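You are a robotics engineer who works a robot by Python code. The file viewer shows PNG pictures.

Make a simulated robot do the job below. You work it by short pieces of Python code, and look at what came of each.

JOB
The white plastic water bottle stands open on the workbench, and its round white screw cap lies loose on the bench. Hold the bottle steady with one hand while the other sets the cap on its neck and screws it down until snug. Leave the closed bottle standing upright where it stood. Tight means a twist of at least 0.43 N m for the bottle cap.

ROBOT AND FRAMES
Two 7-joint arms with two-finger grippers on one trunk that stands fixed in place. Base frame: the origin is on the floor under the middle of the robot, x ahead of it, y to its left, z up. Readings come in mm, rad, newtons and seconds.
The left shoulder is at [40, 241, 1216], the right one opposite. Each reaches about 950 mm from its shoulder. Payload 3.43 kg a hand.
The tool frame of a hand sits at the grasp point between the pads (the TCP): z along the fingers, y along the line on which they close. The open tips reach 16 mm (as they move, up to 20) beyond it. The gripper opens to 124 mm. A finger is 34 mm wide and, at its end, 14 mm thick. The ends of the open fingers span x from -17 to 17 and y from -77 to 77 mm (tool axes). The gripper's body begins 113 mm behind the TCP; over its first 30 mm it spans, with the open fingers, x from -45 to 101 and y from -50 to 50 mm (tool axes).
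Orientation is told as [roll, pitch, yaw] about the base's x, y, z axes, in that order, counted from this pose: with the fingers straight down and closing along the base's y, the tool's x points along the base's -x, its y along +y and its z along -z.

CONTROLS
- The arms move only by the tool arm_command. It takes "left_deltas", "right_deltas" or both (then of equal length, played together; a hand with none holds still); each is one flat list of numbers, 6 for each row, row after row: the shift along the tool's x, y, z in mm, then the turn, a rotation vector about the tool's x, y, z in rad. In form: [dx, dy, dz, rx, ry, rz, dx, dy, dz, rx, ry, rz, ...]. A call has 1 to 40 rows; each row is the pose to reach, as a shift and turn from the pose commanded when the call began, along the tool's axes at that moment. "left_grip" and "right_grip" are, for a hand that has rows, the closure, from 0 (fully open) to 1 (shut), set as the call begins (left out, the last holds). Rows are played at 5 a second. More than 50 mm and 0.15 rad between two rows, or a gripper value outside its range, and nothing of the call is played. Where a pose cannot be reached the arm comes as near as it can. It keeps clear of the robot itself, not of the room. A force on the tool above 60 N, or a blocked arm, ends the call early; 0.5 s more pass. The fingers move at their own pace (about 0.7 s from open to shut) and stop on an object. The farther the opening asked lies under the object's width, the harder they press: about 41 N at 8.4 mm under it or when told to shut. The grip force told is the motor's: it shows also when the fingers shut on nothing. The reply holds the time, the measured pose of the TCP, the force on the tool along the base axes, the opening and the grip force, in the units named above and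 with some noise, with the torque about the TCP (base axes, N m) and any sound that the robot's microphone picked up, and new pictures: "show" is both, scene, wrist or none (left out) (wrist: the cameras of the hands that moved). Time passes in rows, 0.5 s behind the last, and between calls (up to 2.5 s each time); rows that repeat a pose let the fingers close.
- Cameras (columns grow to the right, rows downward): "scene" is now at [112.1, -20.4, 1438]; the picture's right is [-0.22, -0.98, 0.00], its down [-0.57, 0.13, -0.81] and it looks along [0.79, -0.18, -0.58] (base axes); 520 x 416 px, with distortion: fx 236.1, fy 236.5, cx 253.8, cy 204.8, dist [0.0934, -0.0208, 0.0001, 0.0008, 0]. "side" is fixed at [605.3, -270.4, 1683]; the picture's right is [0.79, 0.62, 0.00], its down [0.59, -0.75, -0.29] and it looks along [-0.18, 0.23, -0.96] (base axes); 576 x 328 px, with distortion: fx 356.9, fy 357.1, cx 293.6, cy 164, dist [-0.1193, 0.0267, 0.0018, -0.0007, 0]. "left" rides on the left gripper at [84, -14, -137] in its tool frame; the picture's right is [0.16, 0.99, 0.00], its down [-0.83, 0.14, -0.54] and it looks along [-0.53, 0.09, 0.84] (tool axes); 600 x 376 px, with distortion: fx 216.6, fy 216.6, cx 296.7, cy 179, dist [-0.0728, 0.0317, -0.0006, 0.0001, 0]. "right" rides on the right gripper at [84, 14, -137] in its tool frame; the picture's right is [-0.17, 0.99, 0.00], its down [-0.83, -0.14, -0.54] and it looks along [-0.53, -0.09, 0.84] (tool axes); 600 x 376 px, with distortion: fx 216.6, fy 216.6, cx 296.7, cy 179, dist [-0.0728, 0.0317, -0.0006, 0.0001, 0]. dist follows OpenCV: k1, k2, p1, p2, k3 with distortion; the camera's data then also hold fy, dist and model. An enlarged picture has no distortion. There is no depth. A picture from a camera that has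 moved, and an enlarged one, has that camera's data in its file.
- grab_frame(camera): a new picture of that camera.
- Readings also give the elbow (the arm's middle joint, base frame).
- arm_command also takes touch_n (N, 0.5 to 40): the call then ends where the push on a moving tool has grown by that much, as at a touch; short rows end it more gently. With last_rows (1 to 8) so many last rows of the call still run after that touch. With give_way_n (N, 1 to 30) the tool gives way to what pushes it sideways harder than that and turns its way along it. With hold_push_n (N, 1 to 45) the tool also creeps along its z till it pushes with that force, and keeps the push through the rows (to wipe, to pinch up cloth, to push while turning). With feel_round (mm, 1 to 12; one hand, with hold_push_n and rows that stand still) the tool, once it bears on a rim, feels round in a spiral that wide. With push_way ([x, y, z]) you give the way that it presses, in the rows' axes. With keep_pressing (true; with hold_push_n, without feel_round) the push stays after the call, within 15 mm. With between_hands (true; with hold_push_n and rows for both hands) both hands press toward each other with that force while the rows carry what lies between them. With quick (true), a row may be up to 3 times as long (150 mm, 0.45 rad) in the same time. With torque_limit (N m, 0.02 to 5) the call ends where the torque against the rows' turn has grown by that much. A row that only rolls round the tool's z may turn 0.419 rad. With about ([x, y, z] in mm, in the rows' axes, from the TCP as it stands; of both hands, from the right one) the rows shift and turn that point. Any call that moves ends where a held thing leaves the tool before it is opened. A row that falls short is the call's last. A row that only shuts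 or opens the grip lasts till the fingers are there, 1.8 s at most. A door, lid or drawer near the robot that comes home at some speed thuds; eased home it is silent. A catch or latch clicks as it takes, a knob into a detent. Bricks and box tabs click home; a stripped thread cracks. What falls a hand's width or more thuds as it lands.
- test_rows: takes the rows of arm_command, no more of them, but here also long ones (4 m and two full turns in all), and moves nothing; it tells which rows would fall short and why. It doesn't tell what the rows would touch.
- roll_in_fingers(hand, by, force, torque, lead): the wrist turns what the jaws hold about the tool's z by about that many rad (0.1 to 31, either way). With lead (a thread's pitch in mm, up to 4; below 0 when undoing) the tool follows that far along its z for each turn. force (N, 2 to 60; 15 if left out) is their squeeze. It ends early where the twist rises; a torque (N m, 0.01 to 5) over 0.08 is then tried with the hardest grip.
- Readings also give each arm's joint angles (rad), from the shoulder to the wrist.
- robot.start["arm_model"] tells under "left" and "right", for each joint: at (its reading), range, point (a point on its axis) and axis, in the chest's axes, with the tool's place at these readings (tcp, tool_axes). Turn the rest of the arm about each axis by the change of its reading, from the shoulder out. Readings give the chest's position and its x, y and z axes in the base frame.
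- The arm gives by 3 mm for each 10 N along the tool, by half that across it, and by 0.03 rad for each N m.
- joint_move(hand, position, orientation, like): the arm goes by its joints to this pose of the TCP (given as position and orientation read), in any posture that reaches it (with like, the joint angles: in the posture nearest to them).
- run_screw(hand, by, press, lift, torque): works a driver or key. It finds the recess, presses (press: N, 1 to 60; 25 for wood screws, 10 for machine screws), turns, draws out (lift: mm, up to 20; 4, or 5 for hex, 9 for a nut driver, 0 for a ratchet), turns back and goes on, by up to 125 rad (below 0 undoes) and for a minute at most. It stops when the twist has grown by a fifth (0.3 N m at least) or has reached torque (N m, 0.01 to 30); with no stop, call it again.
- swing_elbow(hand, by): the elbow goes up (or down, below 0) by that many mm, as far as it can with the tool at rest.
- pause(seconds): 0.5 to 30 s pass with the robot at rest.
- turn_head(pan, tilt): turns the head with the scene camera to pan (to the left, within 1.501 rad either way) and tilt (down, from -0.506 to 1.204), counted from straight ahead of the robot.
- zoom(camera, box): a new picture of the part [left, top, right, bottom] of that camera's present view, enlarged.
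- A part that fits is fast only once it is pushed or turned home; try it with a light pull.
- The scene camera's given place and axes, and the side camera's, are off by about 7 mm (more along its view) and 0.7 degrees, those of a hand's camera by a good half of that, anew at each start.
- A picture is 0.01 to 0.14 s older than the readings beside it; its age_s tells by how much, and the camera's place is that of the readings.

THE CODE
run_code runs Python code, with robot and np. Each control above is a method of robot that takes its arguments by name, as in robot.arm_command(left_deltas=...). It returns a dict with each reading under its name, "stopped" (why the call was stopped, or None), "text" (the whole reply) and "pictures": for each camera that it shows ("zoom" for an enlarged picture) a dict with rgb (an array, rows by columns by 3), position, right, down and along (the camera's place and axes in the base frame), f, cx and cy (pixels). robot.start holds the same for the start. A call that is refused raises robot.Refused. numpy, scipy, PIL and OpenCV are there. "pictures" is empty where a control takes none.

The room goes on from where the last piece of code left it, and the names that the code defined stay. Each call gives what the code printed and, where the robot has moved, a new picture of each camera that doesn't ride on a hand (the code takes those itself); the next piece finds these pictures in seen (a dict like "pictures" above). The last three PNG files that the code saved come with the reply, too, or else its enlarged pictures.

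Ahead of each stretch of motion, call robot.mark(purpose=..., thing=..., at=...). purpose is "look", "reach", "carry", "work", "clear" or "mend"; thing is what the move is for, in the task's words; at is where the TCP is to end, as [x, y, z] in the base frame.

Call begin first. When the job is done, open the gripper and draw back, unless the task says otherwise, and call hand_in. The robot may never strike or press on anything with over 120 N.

Request:
begin()

```text
The code runs in /workdir/runs/start0.
t: 0.0
left_position: [404.0, 99.3, 1098.5]
left_orientation: [-0.002, 0.0, -0.222]
left_force: [0.3, -0.5, 0.5]
left_torque: [0.0, -0.05, 0.01]
left_opening: 123.8
left_gripper_force: 0.0
left_joint angles: [1.99, 0.613, -1.665, 2.073, -1.792, 1.866, -2.519]
left_elbow: [331.9, 423.7, 1341.7]
right_position: [354.3, -217.3, 1119.9]
right_orientation: [0.002, 0.0, -0.228]
right_force: [-0.4, -0.6, 0.6]
right_torque: [-0.02, -0.01, 0.01]
right_opening: 123.9
right_gripper_force: 0.1
right_joint angles: [1.751, 0.963, -1.267, 2.283, -2.04, 2.32, -2.382]
right_elbow: [267.1, -524.5, 1266.6]
chest position: [1.0, -0.4, 1214.8]
chest axes: [[1.0, 0.0, 0.0], [0.0, 1.0, 0.0], [0.0, 0.0, 1.0]]
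head pan, tilt: [-0.218, 0.625]
at 0 s; pictures: scene, side
```

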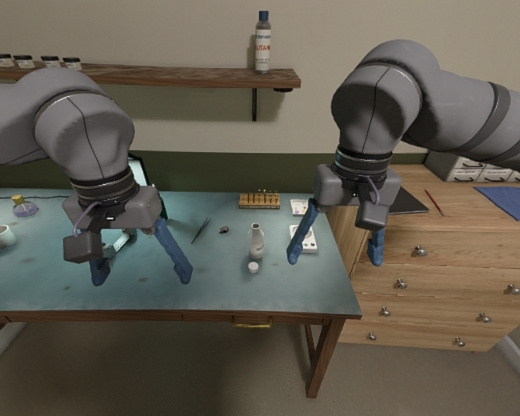

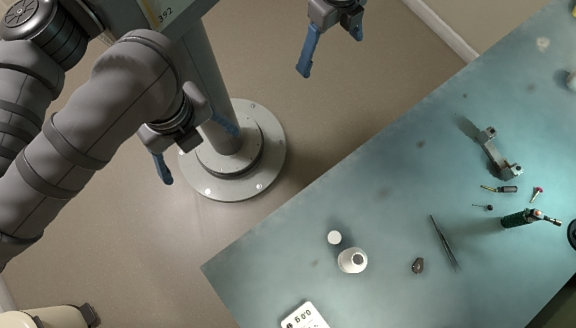

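```python
from PIL import Image
import cv2, json
print(robot.start.keys())
print(robot.start['arm_model'])
for k,v in robot.start['pictures'].items():
    print(k,{a:b for a,b in v.items() if a!='rgb'})
zs=robot.zoom(camera='scene',box=[220,210,295,285])['pictures']['zoom']
zd=robot.zoom(camera='side',box=[315,220,380,285])['pictures']['zoom']
for z in (zs,zd): print({a:b for a,b in z.items() if a!='rgb'}, z['rgb'].shape)
Image.fromarray(zs['rgb']).save('a.png');Image.fromarray(zd['rgb']).save('b.png')
```

```text
dict_keys(['stopped', 'text', 't', 'left_position', 'left_orientation', 'left_force', 'left_torque', 'left_opening', 'left_gripper_force', 'left_joint angles', 'left_elbow', 'right_position', 'right_orientation', 'right_force', 'right_torque', 'right_opening', 'right_gripper_force', 'right_joint angles', 'right_elbow', 'chest position', 'chest axes', 'head pan, tilt', 'pictures', 'arm_model'])
{'left': {'at': [1.98985, 0.61279, -1.6647, 2.07397, -1.79245, 1.86523, -2.51834], 'range': [[-1.15192, 2.96706], [-0.40143, 2.56563], [-2.56563, 2.56563], [0.03491, 2.51327], [-2.86234, 2.86234], [-2.86234, 2.86234], [-3.00197, 3.00197]], 'point': [[40.0, 168.3, 0.0], [40.0, 241.2, 0.0], [122.1, 304.4, 36.6], [331.2, 426.4, 126.5], [374.1, 324.4, 134.5], [403.8, 100.2, 127.4], [403.8, 100.2, 72.4]], 'axis': [[0.0, -1.0, 0.0], [-0.4069, 0.0, 0.9135], [-0.7473, -0.5751, -0.3329], [0.3559, 0.0767, -0.9314], [-0.1313, 0.9908, 0.0314], [0.6482, 0.5749, 0.4994], [0.0002, 0.0012, 1.0]], 'slides': [False, False, False, False, False, False, False], 'tcp': [403.8, 99.9, -117.6], 'tool_axes': [[-0.9754, 0.2206, -0.0001], [0.2206, 0.9754, -0.0012], [-0.0002, -0.0012, -1.0]]}, 'right': {'at': [1.75126, 0.9636, -1.26711, 2.28272, -2.03994, 2.32024, -2.38168], 'range': [[-1.15192, 2.96706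], [-0.40143, 2.56563], [-2.56563, 2.56563], [0.03491, 2.51327], [-2.86234, 2.86234], [-2.86234, 2.86234], [-3.00197, 3.00197]], 'point': [[40.0, -168.4, 0.0], [40.0, -241.3, 0.0], [101.7, -331.5, 11.3], [268.0, -525.0, 51.1], [314.7, -432.3, 90.3], [354.6, -217.7, 149.7], [354.5, -217.6, 94.7]], 'axis': [[0.0, -1.0, 0.0], [0.1795, 0.0, -0.9838], [0.5613, -0.8213, 0.1024], [-0.4129, -0.1707, 0.8946], [0.1763, 0.9487, 0.2623], [-0.4403, 0.7468, -0.4984], [-0.0008, 0.0019, -1.0]], 'slides': [False, False, False, False, False, False, False], 'tcp': [354.4, -217.2, -95.3], 'tool_axes': [[-0.9743, 0.2251, 0.0012], [0.2251, 0.9743, 0.0017], [-0.0008, 0.0019, -1.0]]}}
scene {'position': array([ 112.1,  -20.4, 1438. ]), 'right': array([-0.2171, -0.9761,  0.    ]), 'down': array([-0.5706,  0.1269, -0.8114]), 'along': array([ 0.792 , -0.1762, -0.5845]), 'f': 236.1, 'cx': 253.8, 'cy': 204.8, 'fy': 236.5, 'dist': array([ 0.0934, -0.0208,  0.0001,  0.0008,  0.    ]), 'model': 'radial', 'age_s': 0.029}
right {'position': array([ 276. , -183.4, 1256.8]), 'right': array([3.841e-01, 9.233e-01, 8.000e-04]), 'down': array([ 0.7776, -0.324 ,  0.5388]), 'along': array([ 0.4978, -0.2063, -0.8424]), 'f': 216.6, 'cx': 296.7, 'cy': 179.0, 'fy': 216.6, 'dist': array([-0.0728,  0.0317, -0.0006,  0.0001,  0.    ]), 'model': 'radial', 'age_s': 0.028}
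left {'position': array([ 319.7,  104.4, 1235.5]), 'right': array([ 5.590e-02,  9.984e-01, -8.000e-04]), 'down': array([ 0.8402, -0.0466,  0.5402]), 'along': array([ 0.5394, -0.0309, -0.8415]), 'f': 216.6, 'cx': 296.7, 'cy': 179.0, 'fy': 216.6, 'dist': array([-0.0728,  0.0317, -0.0006,  0.0001,  0.    ]), 'model': 'radial', 'age_s': 0.023}
side {'position': array([ 605.3, -270.4, 1683. ]), 'right': array([0.7855, 0.6189, 0.    ]), 'down': array([ 0.5925, -0.752 , -0.2888]), 'along': array([-0.1787,  0.2268, -0.9574]), 'f': 356.9, 'cx': 293.6, 'cy': 164.0, 'fy': 357.1, 'dist': array([-0.1193,  0.0267,  0.0018, -0.0007,  0.    ]), 'model': 'radial', 'age_s': 0.03}
{'position': array([ 112.1,  -20.4, 1438. ]), 'right': array([-0.2171, -0.9761,  0.    ]), 'down': array([-0.5706,  0.1269, -0.8114]), 'along': array([ 0.792 , -0.1762, -0.5845]), 'f': 1330.4, 'cx': 239.2, 'cy': -29.2, 'age_s': 0.029} (417, 520, 3)
{'position': array([ 605.3, -270.4, 1683. ]), 'right': array([0.7855, 0.6189, 0.    ]), 'down': array([ 0.5925, -0.752 , -0.2888]), 'along': array([-0.1787,  0.2268, -0.9574]), 'f': 1733.4, 'cx': 21.7, 'cy': -272.5, 'age_s': 0.03} (326, 576, 3)
at 0 s; pictures: a.png, b.png
```

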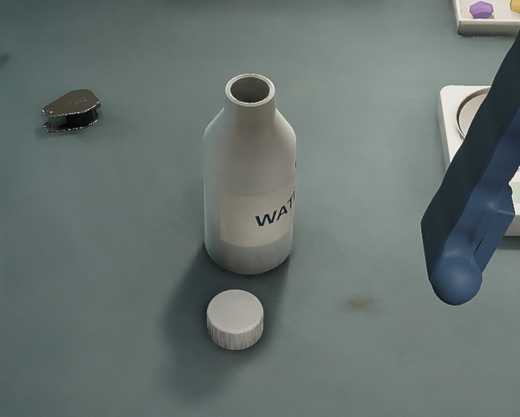

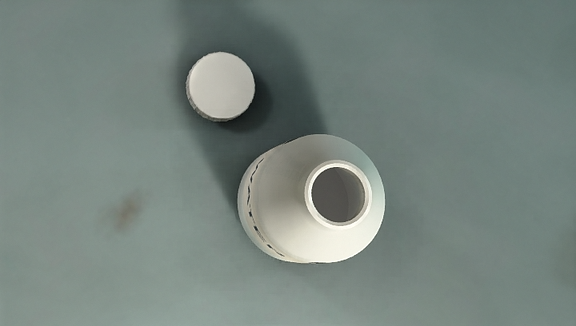

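```python
def ray(p,u,v):
    if 'dist' in p and p['dist'] is not None:
        K=np.array([[p['f'],0,p['cx']],[0,p.get('fy',p['f']),p['cy']],[0,0,1]])
        x,y=cv2.undistortPoints(np.array([[[u,v]]],float),K,np.array(p['dist']))[0,0]
    else:
        x,y=(u-p['cx'])/p['f'],(v-p['cy'])/p['f']
    d=p['along']+x*p['right']+y*p['down']
    return np.array(p['position'],float),d/np.linalg.norm(d)
def tri(*rs):
    A=np.zeros((3,3));b=np.zeros(3)
    for o,d in rs:
        M=np.eye(3)-np.outer(d,d);A+=M;b+=M@o
    X=np.linalg.solve(A,b)
    return X,[np.linalg.norm(np.cross(X-o,d)) for o,d in rs]
def onz(r,z):
    o,d=r; return o+d*(z-o[2])/d[2]
def proj(p,X):
    X=np.atleast_2d(X)-p['position']
    c=np.stack([X@p['right'],X@p['down'],X@p['along']],1)
    if 'dist' in p and p['dist'] is not None:
        K=np.array([[p['f'],0,p['cx']],[0,p.get('fy',p['f']),p['cy']],[0,0,1]])
        return cv2.projectPoints(c,np.zeros(3),np.zeros(3),K,np.array(p['dist']))[0][:,0]
    return np.stack([p['cx']+p['f']*c[:,0]/c[:,2],p['cy']+p['f']*c[:,1]/c[:,2]],1)
np.set_printoptions(precision=3,suppress=True)
print('neck',tri(ray(zs,250,89),ray(zd,337.5,195)))
print('cap top',tri(ray(zs,235,311),ray(zd,221.5,85.5)))
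fr=robot.grab_frame(camera='right')['pictures']['right']
fl=robot.grab_frame(camera='left')['pictures']['left']
Image.fromarray(fr['rgb']).resize((1200,752)).save('a.png');Image.fromarray(fl['rgb']).resize((1200,752)).save('b.png')
z2=robot.zoom(camera='scene',box=[60,130,380,380])['pictures']['zoom']
Image.fromarray(z2['rgb']).resize((1040,832)).save('c.png')
```

```text
neck (array([ 699.775, -163.437,  913.496]), [np.float64(5.6694962031880305), np.float64(5.669496203187966)])
cap top (array([ 637.347, -140.092,  791.563]), [np.float64(5.465038198844501), np.float64(5.465038198844568)])
at 0 s; pictures: a.png, b.png, c.png
```

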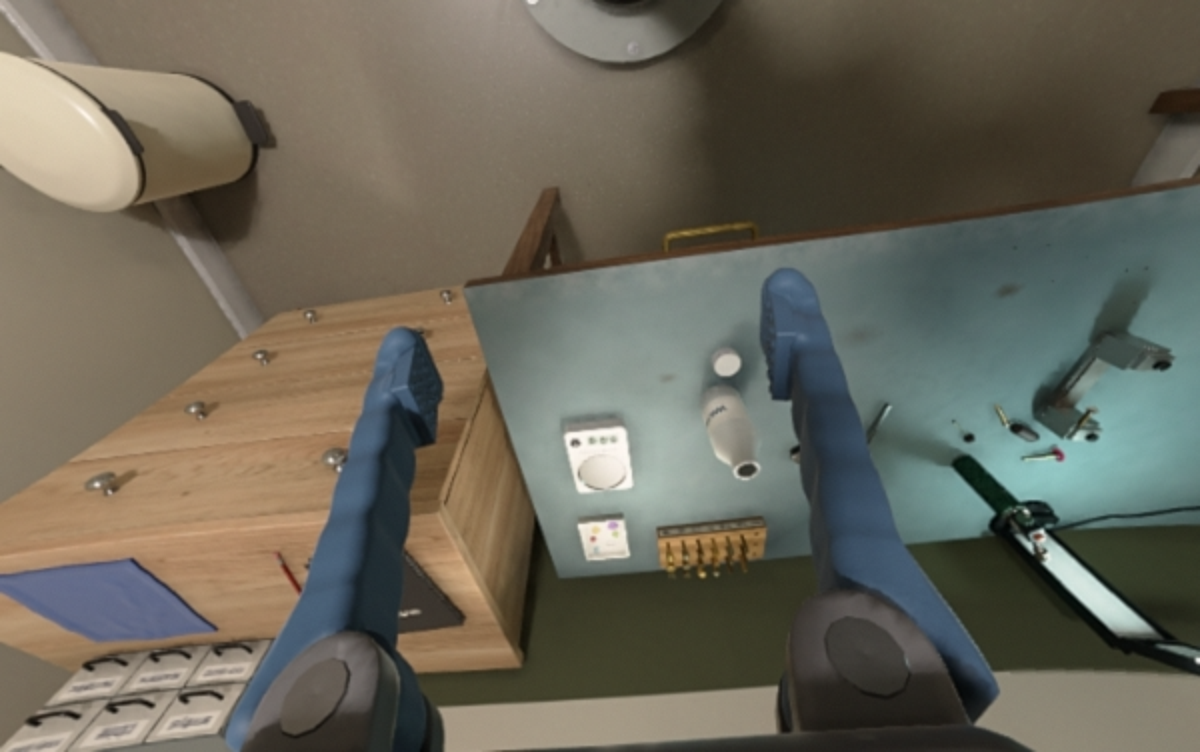

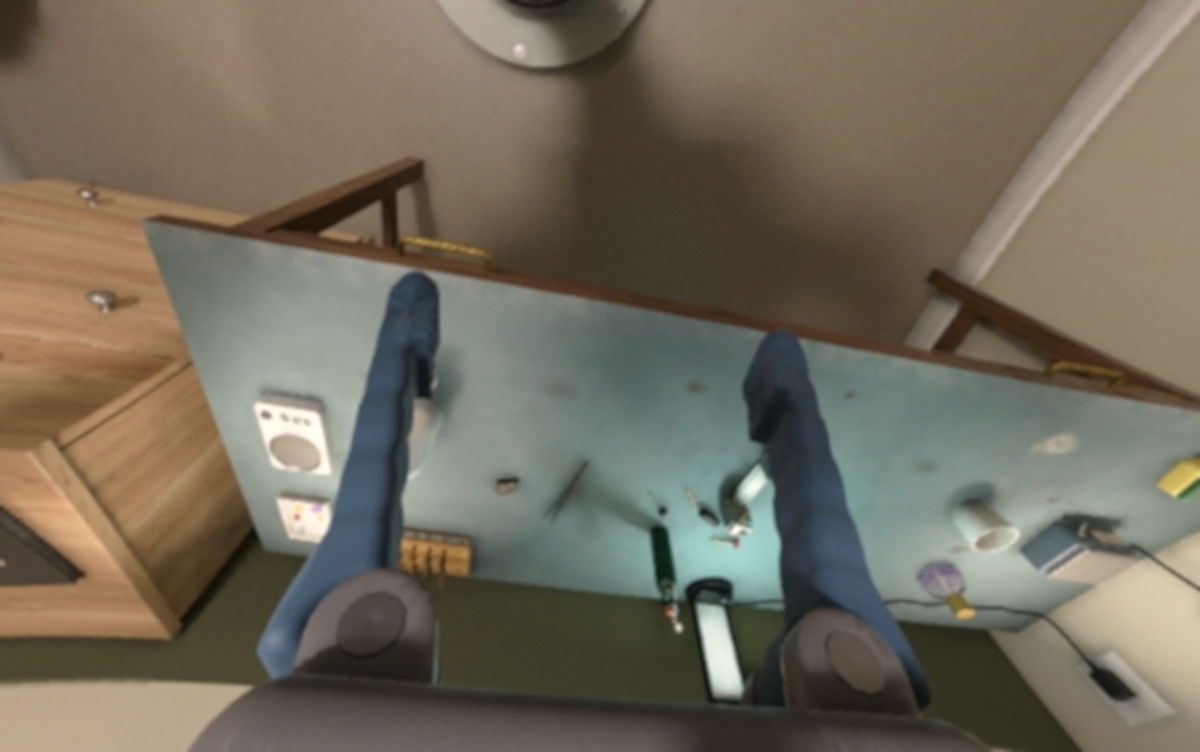

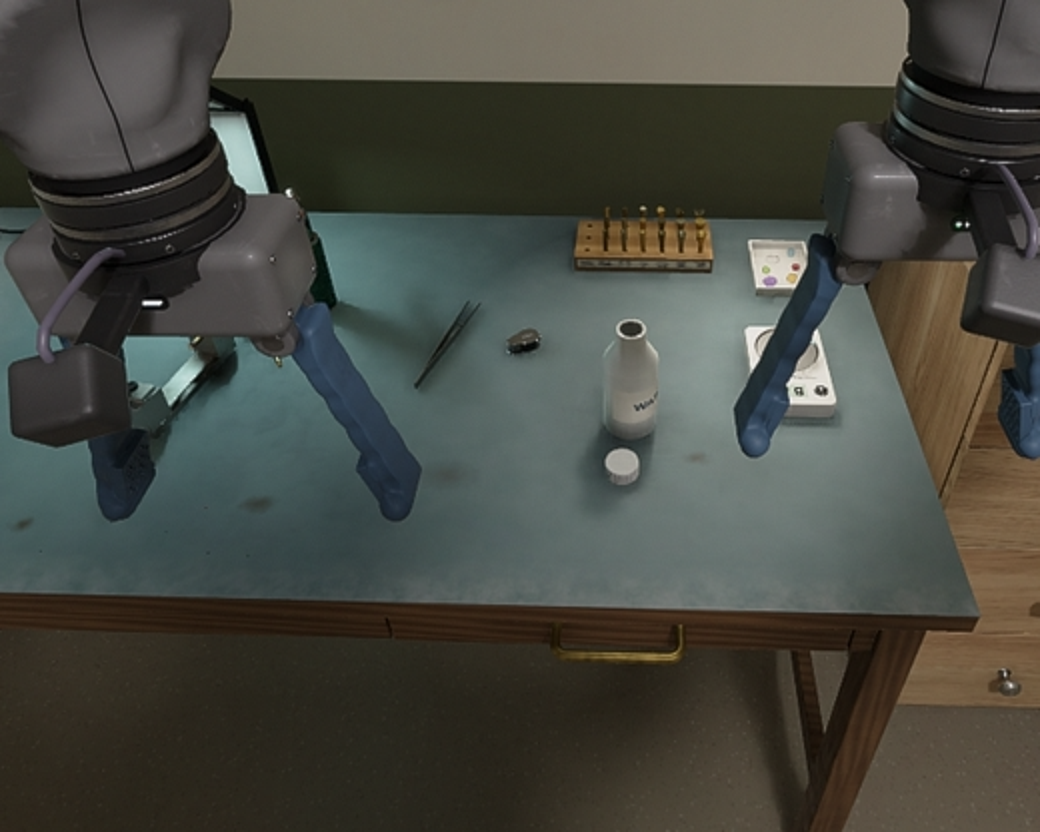

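```python
zr=robot.zoom(camera='right',box=[320,168,420,248])['pictures']['zoom']
print({a:b for a,b in zr.items() if a!='rgb'}, zr['rgb'].shape)
def save(p,name,s=2):
    im=Image.fromarray(p['rgb']); im.resize((im.width*s,im.height*s),Image.LANCZOS).save(name)
save(zr,'a.png')
zd2=robot.zoom(camera='side',box=[260,100,576,328])['pictures']['zoom']
save(zd2,'b.png')
save(zs,'c.png')
```

```text
{'position': array([ 276. , -183.4, 1256.8]), 'right': array([0.384, 0.923, 0.001]), 'down': array([ 0.778, -0.324,  0.539]), 'along': array([ 0.498, -0.206, -0.842]), 'f': 992.7, 'cx': -43.7, 'cy': 51.3, 'age_s': 0.028} (377, 600, 3)
at 0 s; pictures: a.png, b.png, c.png
```

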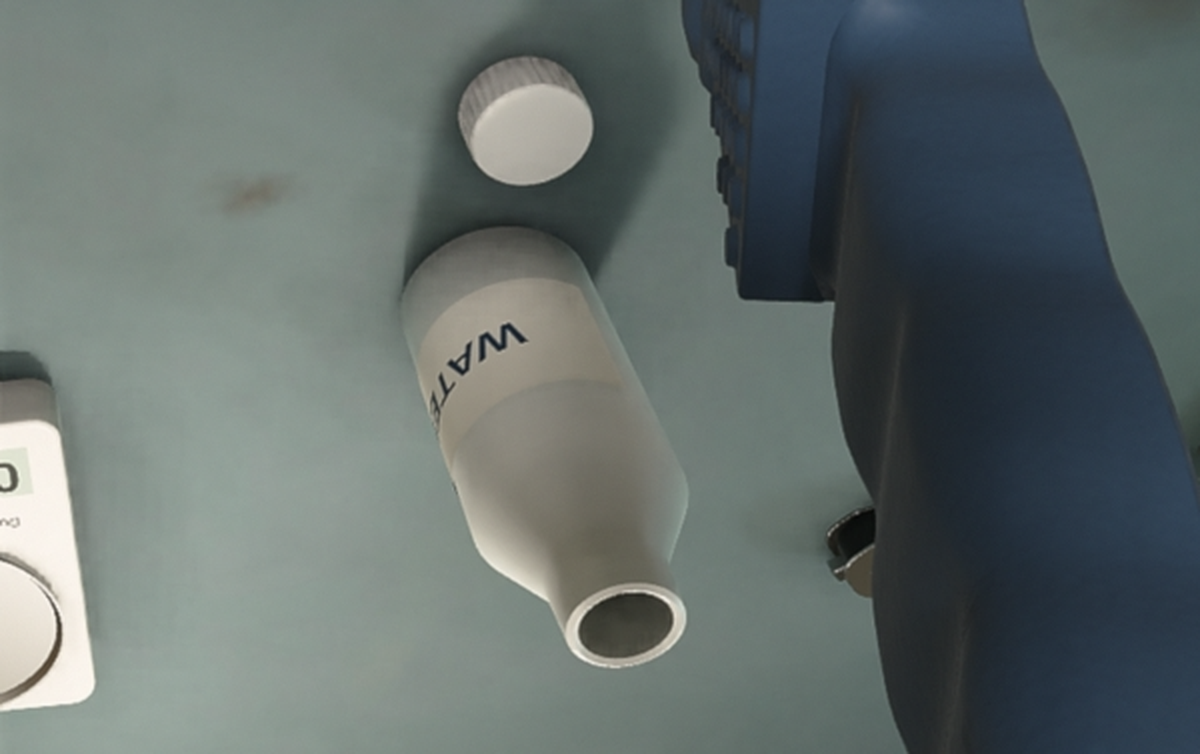

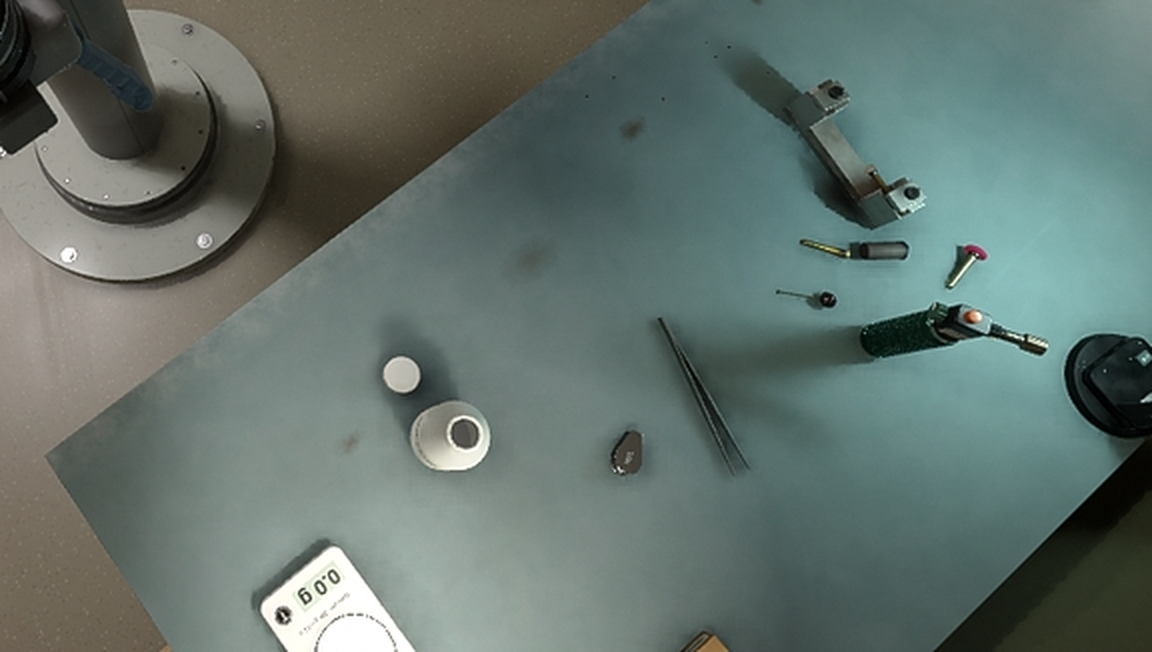

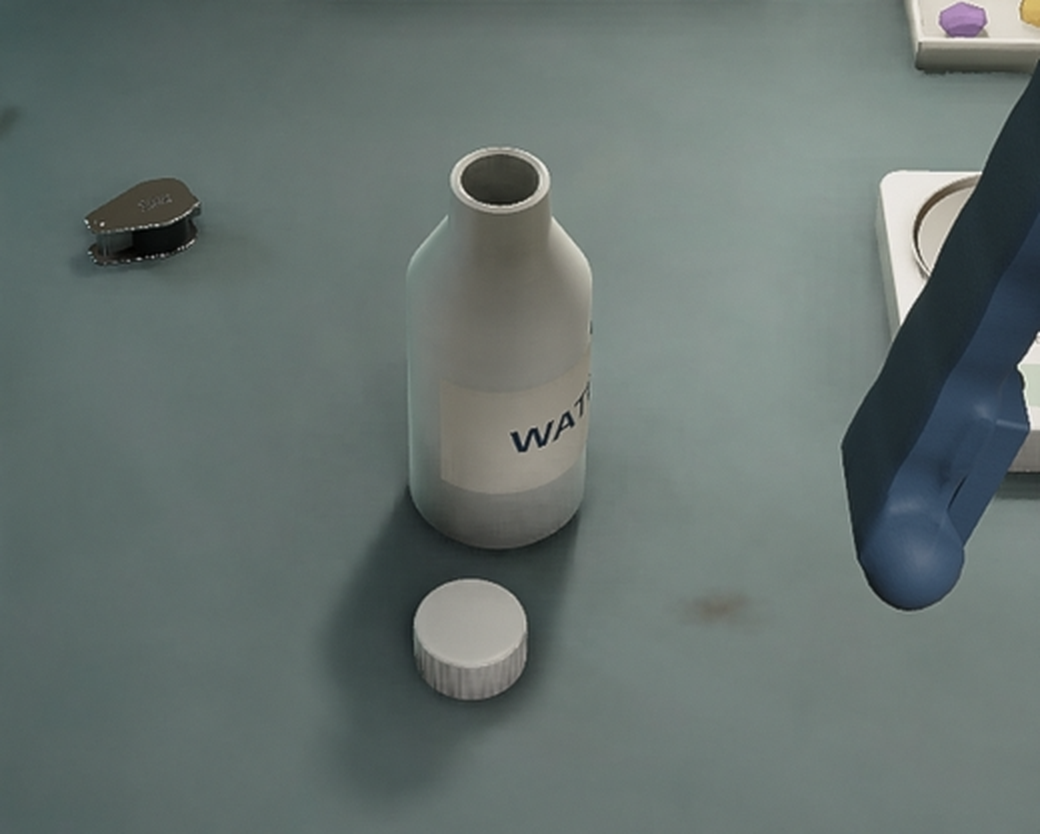

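```python
def h(u,v,s=2): return ((u+.5)/s-.5,(v+.5)/s-.5)
N=[ray(zs,*h(500,180)),ray(zd,337.5,195),ray(zr,*h(625.5,625))]
C=[ray(zs,*h(470.5,623)),ray(zd,221.5,85.5),ray(zr,*h(532,134))]
S=[ray(zs,*h(716,608)),ray(zd,126,211),ray(zr,*h(252,192))]
for nm,R_ in (('neck',N),('cap',C),('stain',S)):
    print(nm,tri(*R_),tri(R_[1],R_[2]),tri(R_[0],R_[1]))
n=tri(*N)[0];c=tri(*C)[0]
def dep(p,X): return (X-p['position'])@p['along']
print('neck d',66.5*dep(zd,n)/zd['f'],50*dep(zs,n)/zs['f'], 60*dep(zr,n)/zr['f'])
print('cap d',67*dep(zd,c)/zd['f'],57*dep(zs,c)/zs['f'], 61*dep(zr,c)/zr['f'])
print('body d',93*dep(zs,n-[0,0,45])/zs['f'],87.5*dep(zs,n-[0,0,140])/zs['f'])
sc=robot.start['pictures']['scene'];sd=robot.start['pictures']['side']
print('corner',tri(ray(z2,*h(979,616)),ray(zd2,*h(46,456)),ray(fr,*h(465,287))))
for nm,uv in dict(loupe=(627,455),tw1=(660,318),tw2=(740,472),torch=(875,342),vise1=(805,115),vise2=(880,215),bur=(778,292),edge=(650,0),scale=(330,545)).items():
    print(nm,onz(ray(zd2,*h(*uv)),770))
print('torch top',tri(ray(zd2,*h(1045,346)),ray(fl,*h(679,630)),ray(z2,*h(288,190))))
```

```text
neck (array([ 700.389, -163.342,  907.666]), [np.float64(7.271783958763258), np.float64(5.021952621216826), np.float64(3.6508306771451546)]) (array([ 698.972, -165.385,  903.688]), [np.float64(2.071553431480849), np.float64(2.0715534314809005)]) (array([ 699.861, -163.329,  912.844]), [np.float64(5.692442190241303), np.float64(5.6924421902413185)])
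cap (array([ 637.   , -139.968,  785.813]), [np.float64(7.290059605943115), np.float64(4.643798108585494), np.float64(4.248184874590707)]) (array([ 635.817, -141.608,  779.883]), [np.float64(1.9500193850464342), np.float64(1.9500193850463563)]) (array([ 637.348, -140.076,  791.339]), [np.float64(5.448883994827307), np.float64(5.448883994827417)])
stain (array([ 636.434, -219.634,  772.338]), [np.float64(7.814827465969864), np.float64(3.452966406319509), np.float64(5.2163874488066755)]) (array([ 635.31 , -221.887,  765.209]), [np.float64(0.5220477304021344), np.float64(0.5220477304021496)]) (array([ 636.839, -218.532,  778.984]), [np.float64(5.027487518264178), np.float64(5.027487518264292)])
neck d 28.757318699997473 30.107165245858464 30.29515473671617
cap d 34.12556502343667 35.04626396165375 34.87239986247116
body d 57.8379717499606 58.0694731850629
corner (array([ 415.673, -408.196,  771.476]), [np.float64(6.199370052013986), np.float64(1.815795296548596), np.float64(7.5579204420400385)])
loupe [845.423 -70.604 770.   ]
tw1 [801.467  58.885 770.   ]
tw2 [936.677 -18.143 770.   ]
torch [978.168 168.358 770.   ]
vise1 [807.969 334.558 770.   ]
vise2 [921.121 286.039 770.   ]
bur [879.43  153.047 770.   ]
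edge [609.498 348.212 770.   ]
scale [ 674.359 -306.116  770.   ]
torch top (array([1034.326,  194.354,  916.909]), [np.float64(12.014247974432447), np.float64(4.273614072125885), np.float64(13.431879799426396)])
at 0 s; pictures: none, as the robot has not moved
```

```python
from scipy.spatial.transform import Rotation as Rot, Slerp
R0=np.diag([-1.,1,-1])
def o2R(o): return Rot.from_euler('xyz',o).as_matrix()@R0
def R2o(R): return Rot.from_matrix(R@R0.T).as_euler('xyz')
def pose(r,hand): return np.array(r[hand+'_position'],float),o2R(r[hand+'_orientation'])
r=robot.zoom(camera='right',box=[160,150,260,240]); fa=r['pictures']['zoom']
r=robot.zoom(camera='right',box=[345,122,445,212]); fb=r['pictures']['zoom']
pR,RR=pose(r,'right')
def draw(p,pts,s=2,im=None,col=(255,0,0),rad=2):
    if im is None: im=cv2.resize(p['rgb'],None,fx=s,fy=s,interpolation=cv2.INTER_CUBIC)
    for u,v in proj(p,np.array(pts,float)):
        cv2.circle(im,(int(round(((u+.5)*s-.5)*16)),int(round(((v+.5)*s-.5)*16))),int(rad*16),col,-1,cv2.LINE_AA,4)
    return im
pts=[pR+RR@np.array([x,sg*y,z]) for sg in(1,-1) for x,y,z in [(0,62,0),(0,62,16),(0,77,16),(0,69.5,16),(17,62,-20),(-17,62,-20)]]
Image.fromarray(np.vstack([draw(fa,pts),draw(fb,pts)])).save('a.png')
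fs=robot.zoom(camera='scene',box=[280,195,395,275])['pictures']['zoom']
Image.fromarray(draw(fs,pts)).save('b.png')
fd=robot.zoom(camera='side',box=[135,100,255,195])['pictures']['zoom']
Image.fromarray(draw(fd,pts)).save('c.png')
```

```text
Traceback (most recent call last):
  File "code5", line 9, in <module>
    pR,RR=pose(r,'right')
          ~~~~^^^^^^^^^^^
  File "code5", line 6, in pose
    def pose(r,hand): return np.array(r[hand+'_position'],float),o2R(r[hand+'_orientation'])
                                      ~^^^^^^^^^^^^^^^^^^
KeyError: 'right_position'
at 0 s; pictures: 009_zoom.png, 010_zoom.png
```

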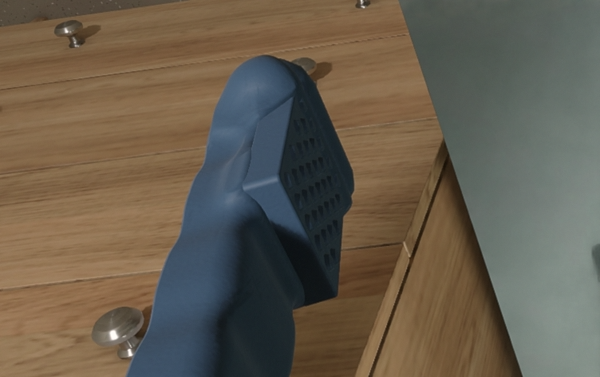

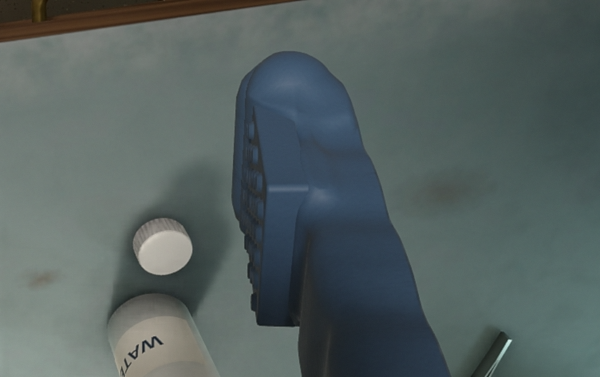

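```python
pR,RR=pose(robot.start,'right')
def draw(p,pts,s=2,im=None,col=(255,0,0),rad=2):
    if im is None: im=cv2.resize(p['rgb'],None,fx=s,fy=s,interpolation=cv2.INTER_CUBIC)
    for u,v in proj(p,np.array(pts,float)):
        cv2.circle(im,(int(round(((u+.5)*s-.5)*16)),int(round(((v+.5)*s-.5)*16))),int(rad*16),col,-1,cv2.LINE_AA,4)
    return im
pts=[pR+RR@np.array([x,sg*y,z]) for sg in(1,-1) for x,y,z in [(0,62,0),(0,62,16),(0,77,16),(0,69.5,16),(17,62,-20),(-17,62,-20)]]
Image.fromarray(np.vstack([draw(fa,pts),draw(fb,pts)])).save('a.png')
fs=robot.zoom(camera='scene',box=[280,195,395,275])['pictures']['zoom']
Image.fromarray(draw(fs,pts)).save('b.png')
fd=robot.zoom(camera='side',box=[135,100,255,195])['pictures']['zoom']
Image.fromarray(draw(fd,pts)).save('c.png')
```

```text
at 0 s; pictures: a.png, b.png, c.png
```

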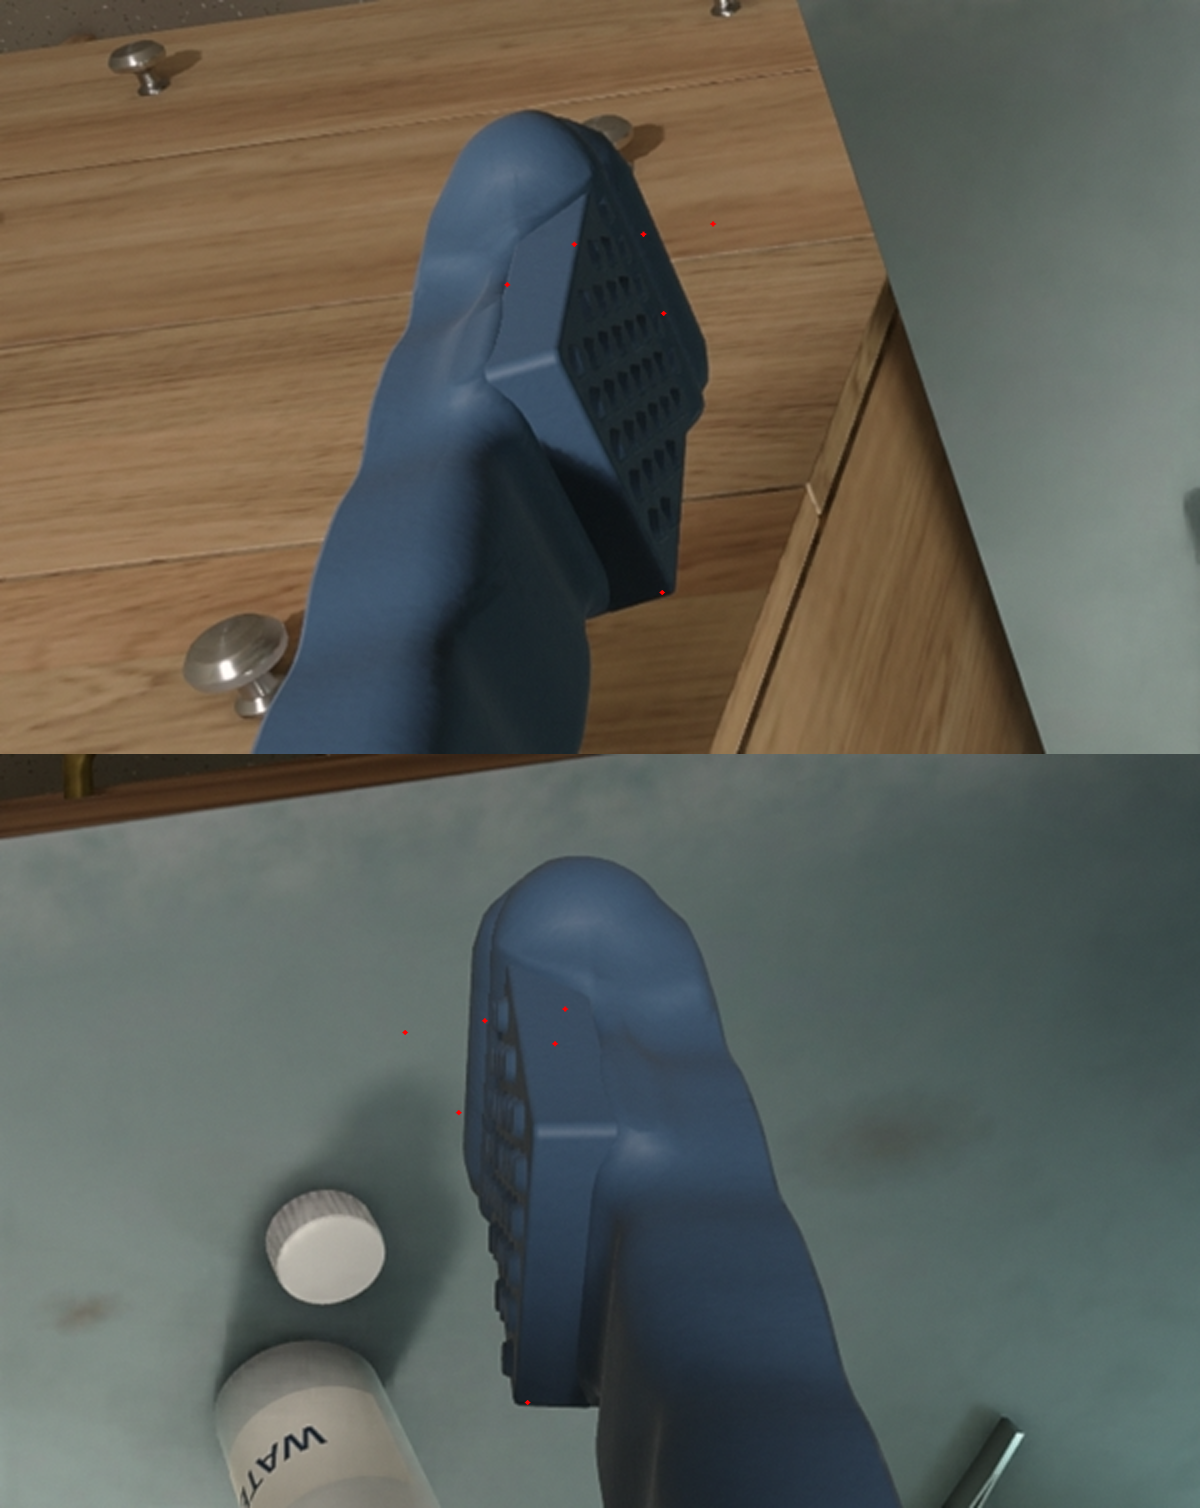

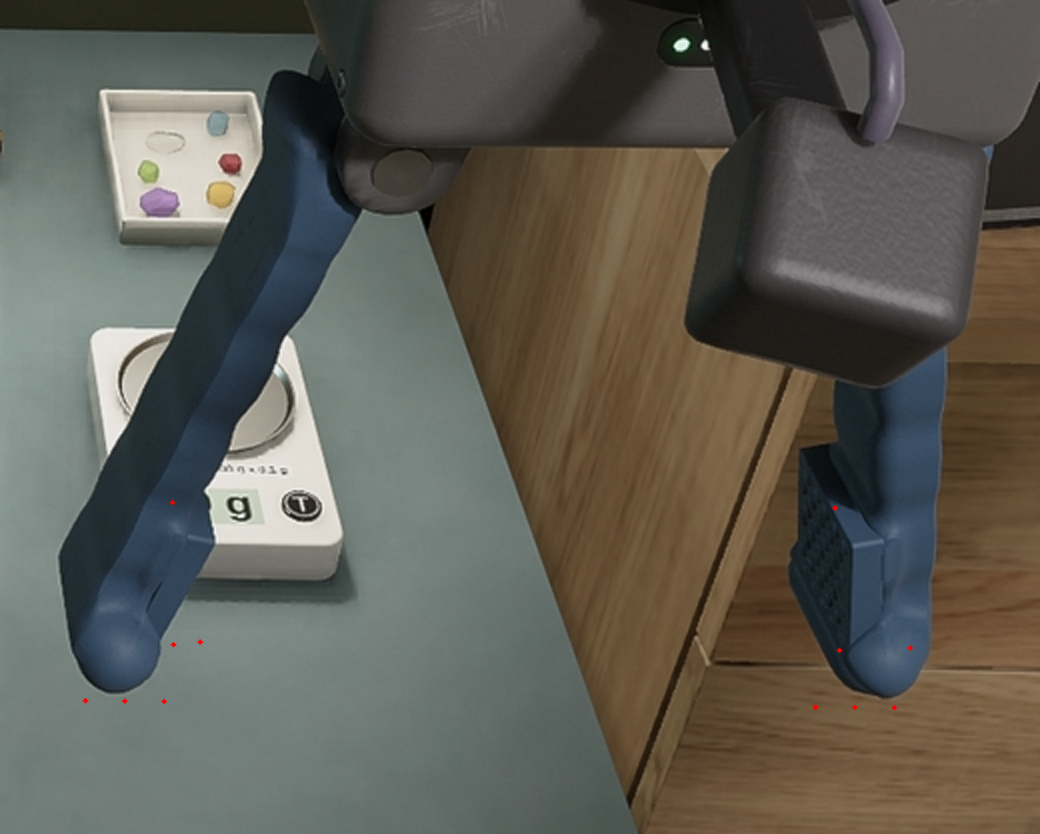

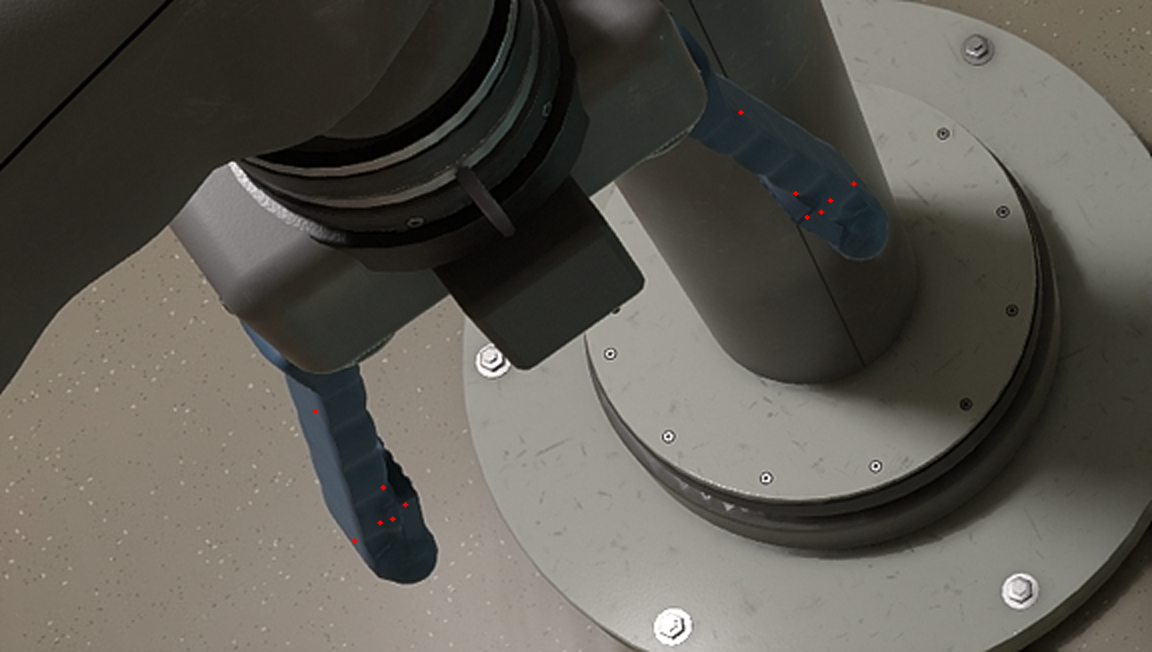

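```python
from scipy.optimize import least_squares
AM=robot.start['arm_model'];CH=np.array(robot.start['chest position'])
def fk(hand,q):
    m=AM[hand];R=np.eye(3);t=np.zeros(3);P=[]
    for i in range(7):
        p=np.array(m['point'][i]);a=np.array(m['axis'][i]);a=a/np.linalg.norm(a)
        P.append(R@p+t+CH)
        Ri=Rot.from_rotvec(a*(q[i]-m['at'][i])).as_matrix()
        t=R@(p-Ri@p)+t;R=R@Ri
    return R@np.array(m['tcp'])+t+CH,R@np.array(m['tool_axes']).T,np.array(P)
def ik(hand,p,R,q0,w=0.02):
    rg=np.array(AM[hand]['range']);q0=np.clip(q0,rg[:,0]+1e-3,rg[:,1]-1e-3)
    def f(q):
        a,b,_=fk(hand,q)
        return np.r_[(a-p)/100,Rot.from_matrix(b@R.T).as_rotvec()*2,w*(q-q0)]
    s=least_squares(f,q0,bounds=(rg[:,0],rg[:,1]))
    return s.x,np.linalg.norm(s.fun[:6])
def sideR(az,tilt,up=True):
    a,t=np.radians([az,tilt])
    z=np.array([np.cos(a)*np.cos(t),np.sin(a)*np.cos(t),-np.sin(t)])
    x=np.array([np.cos(a)*np.sin(t),np.sin(a)*np.sin(t),np.cos(t)])*(1 if up else -1)
    return np.stack([x,np.cross(z,x),z],1)
cmd={hh:pose(robot.start,hh) for hh in('left','right')}
def rows(base,poses):
    p0,R_=base;out=[]
    for p,R in poses:
        out+=list(R_.T@(p-p0))+list(Rot.from_matrix(R_.T@R).as_rotvec())
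    return [float(x) for x in out]
def ease(n,k=0.6):
    s=np.arange(1,n+1)/n
    return (1-k)*s+k*(3*s**2-2*s**3)
def path(a,b,n,ctrl=(),k=0.6,rs=1.0):
    P=[a[0]]+[np.array(c,float) for c in ctrl]+[np.array(b[0],float)]
    rv=Rot.from_matrix(a[1].T@b[1]).as_rotvec();out=[]
    for s in ease(n,k):
        Q=list(P)
        while len(Q)>1: Q=[(1-s)*Q[i]+s*Q[i+1] for i in range(len(Q)-1)]
        out.append((Q[0],a[1]@Rot.from_rotvec(rv*min(1,s*rs)).as_matrix()))
    return out
G=np.array([700,-164,825.])
for az,tilt,up in[(-55,15,True),(-55,20,True),(-65,20,True),(-55,35,False),(-55,30,False),(-40,30,False)]:
    R=sideR(az,tilt,up);pre=G-200*R[:,2]
    ps=path(cmd['left'],(pre,R),30)+path((pre,R),(G,R),6)
    print(az,tilt,up,'angle',np.linalg.norm(Rot.from_matrix(cmd['left'][1].T@R).as_rotvec()))
    try: print(robot.test_rows(left_deltas=rows(cmd['left'],ps))['text'])
    except Exception as e: print('ref',e)
    q=np.array(AM['left']['at'])
    for p_,R_ in ps: q,e=ik('left',p_,R_,q)
    print(q,e,fk('left',q)[2][3])
```

```text
-55 15 True angle 2.56005021536012
every row is in reach
[ 0.758  0.039 -0.984  0.94  -1.503  0.311 -1.209] 0.0004909837185226263 [305.74  229.179 960.089]
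-55 20 True angle 2.5406663156335663
every row is in reach
[ 0.859  0.087 -1.173  0.979 -1.746  0.273 -0.754] 0.0007531160369812738 [327.111 243.752 984.081]
-65 20 True angle 2.4020388227755642
every row is in reach
[ 0.903  0.041 -1.12   0.793 -1.252  0.535 -1.466] 0.00021240970527384995 [337.742 227.634 998.304]
-55 35 False angle 1.1923763280146475
every row is in reach
[ 1.332  0.051 -1.969  0.993 -1.763  0.164 -3.002] 0.002762493238452426 [ 394.902  230.606 1116.068]
-55 30 False angle 1.260356046846229
every row is in reach
[ 1.291  0.075 -1.948  1.004 -2.193  0.059 -2.57 ] 0.00043561054870523046 [ 390.912  239.185 1102.297]
-40 30 False angle 1.1406800563349897
left hand would fall short: row 23, 24, 25, 26, 27, 28, 29, 30, 31, 32, 33, 34, 35, 36 (row 23: joint 5 at its end (1 is at the shoulder); short by 8.0 mm and 0.035 rad; another posture of the arm reaches the last pose)
[ 0.908  0.063 -1.247  1.112 -2.862  0.586 -2.765] 0.053868113368987565 [336.61  234.373 996.459]
at 0 s; pictures: scene, side
```

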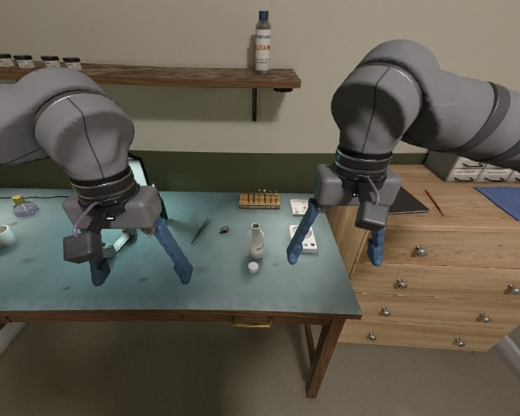

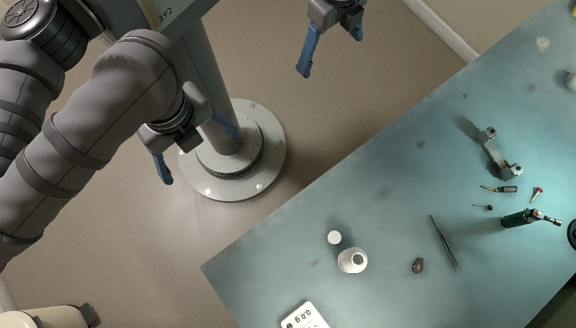

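```python
last={}
def go(left=None,right=None,test=False,quiet=False,**kw):
    a={}
    if left is not None: a['left_deltas']=rows(cmd['left'],left)
    if right is not None: a['right_deltas']=rows(cmd['right'],right)
    if test: return robot.test_rows(**a)['text']
    r=robot.arm_command(**a,**kw)
    for hh,ps in(('left',left),('right',right)):
        if ps is not None: cmd[hh]=(np.array(ps[-1][0]),ps[-1][1]) if not r['stopped'] else pose(r,hh)
    last.update(r)
    if not quiet: print(r['text'])
    return r
RL=sideR(-62,18);G=np.array([700,-164,825.])
RRc=o2R([0,0,-0.35])
pl=path(cmd['left'],(G-235*RL[:,2],RL),22,ctrl=[G-330*RL[:,2]+[0,0,30]])
pr=path(cmd['right'],(np.array([635,-141,865.]),RRc),22,ctrl=[[600,-150,1030]])
t=go(pl,pr,test=True);print(t)
if 'every row' in t:
    robot.mark(purpose='reach',thing='white screw cap (right hand) and water bottle (left hand)',at=[635,-141,790])
    r=go(pl,pr,left_grip=0.2,right_grip=0.48,show='wrist')
    v1=r['pictures'];r1=r
    save(v1['right'],'a.png');save(v1['left'],'b.png')
```

```text
every row is in reach
t: 5.1
left_position: [594.3, 34.2, 896.0]
left_orientation: [0.002, 1.259, 2.055]
left_force: [0.0, 0.0, -0.3]
left_torque: [0.04, 0.02, 0.0]
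left_opening: 99.1
left_gripper_force: 0.0
left_joint angles: [0.88, 0.784, -1.304, 1.707, -1.272, 0.265, -0.983]
left_elbow: [261.8, 480.8, 1043.5]
right_position: [636.5, -140.2, 864.4]
right_orientation: [-0.001, 0.003, -0.349]
right_force: [0.4, -0.2, 0.5]
right_torque: [-0.03, 0.02, -0.04]
right_opening: 64.6
right_gripper_force: 0.0
right_joint angles: [1.358, 0.4, -1.503, 1.19, -2.304, 1.794, -2.56]
right_elbow: [379.1, -357.1, 1145.9]
left joints allow a turn about the tool's z of: [2.094, -6.283]
right joints allow a turn about the tool's z of: [5.76, -0.524]
chest position: [1.0, -0.4, 1214.8]
chest axes: [[1.0, 0.0, 0.0], [0.0, 1.0, 0.0], [0.0, 0.0, 1.0]]
head pan, tilt: [-0.218, 0.625]
at 5 s; pictures: scene, side, a.png, b.png
```

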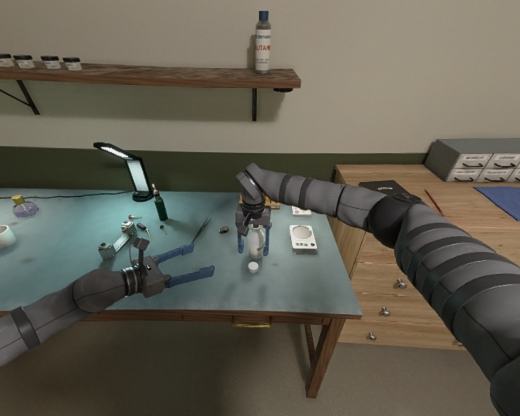

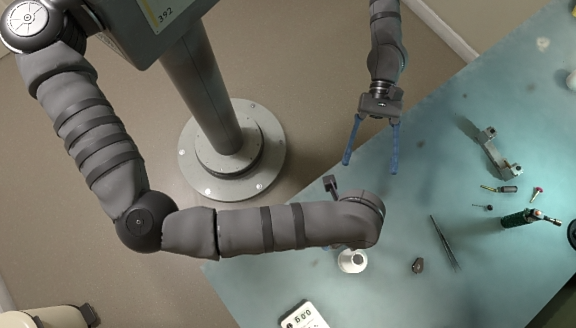

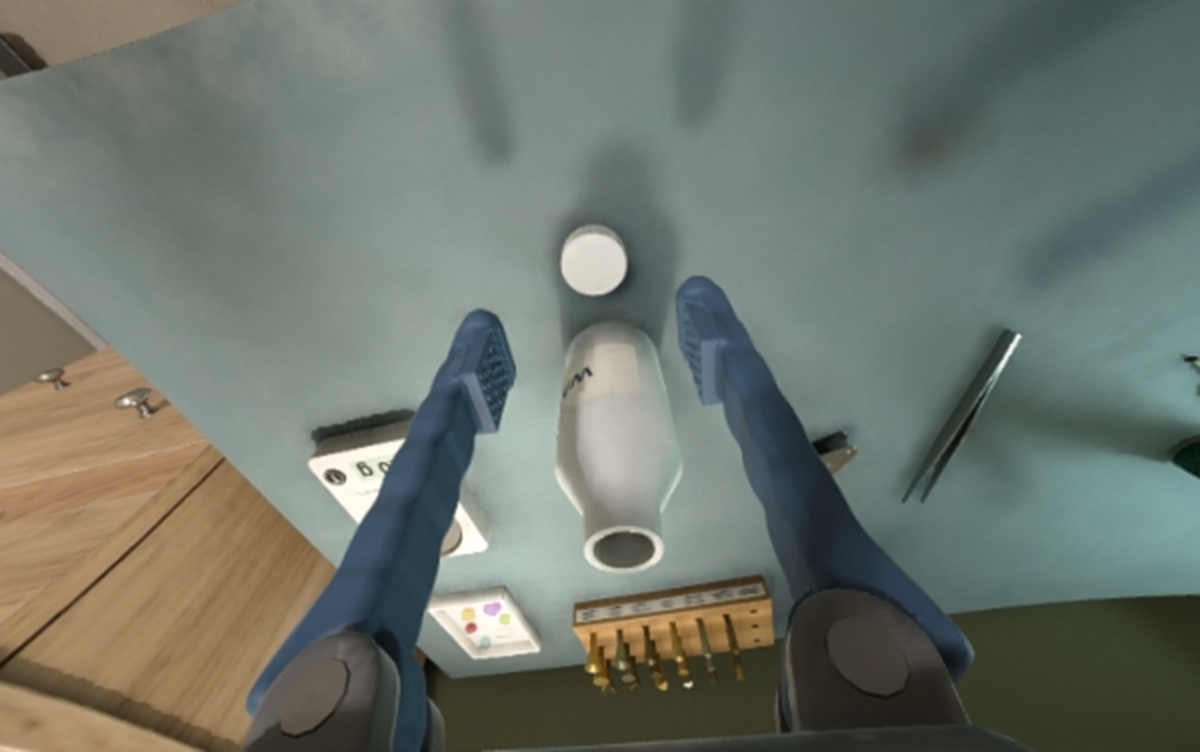

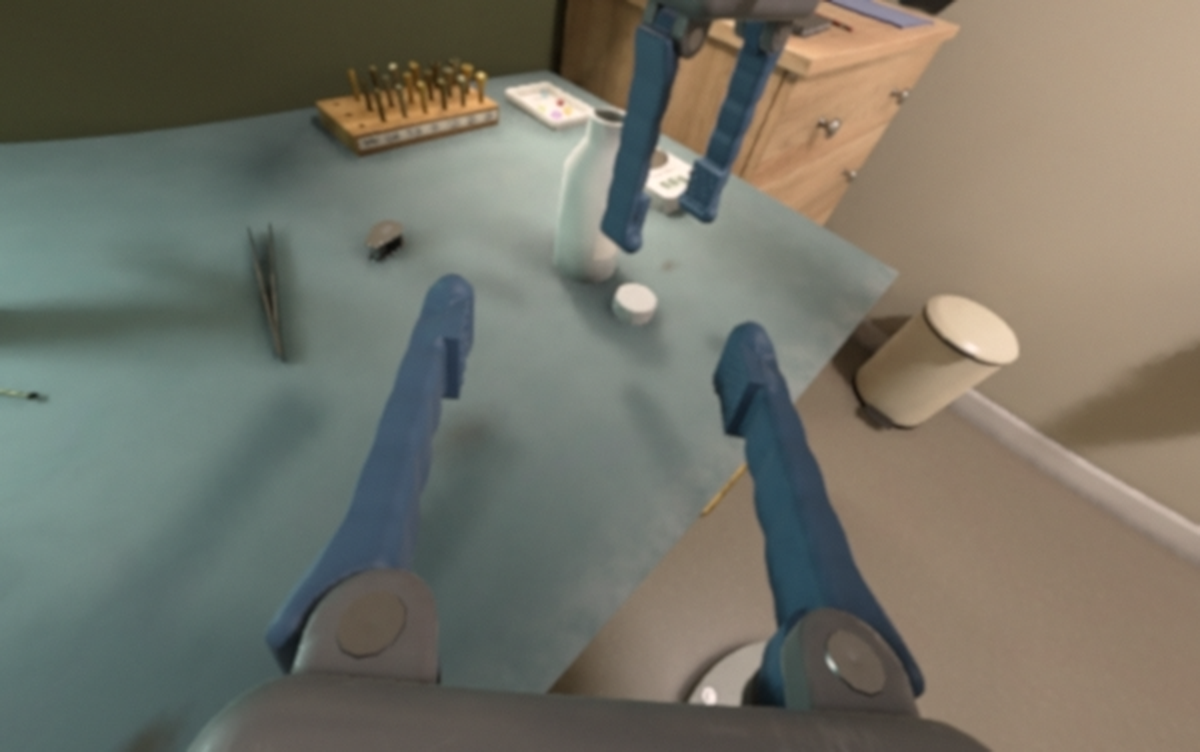

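```python
def Z(cam,box): return robot.zoom(camera=cam,box=list(box))['pictures']['zoom']
zr1=Z('right',[215,105,385,225]); zl1=Z('left',[260,80,400,170]); zs1=Z('scene',[220,225,290,281])
zr1n=Z('right',[262,235,362,298]); zd1=Z('side',[315,220,380,285])
save(zr1,'a.png');save(zl1,'b.png');save(zs1,'c.png')
```

```text
at 5 s; pictures: a.png, b.png, c.png
```

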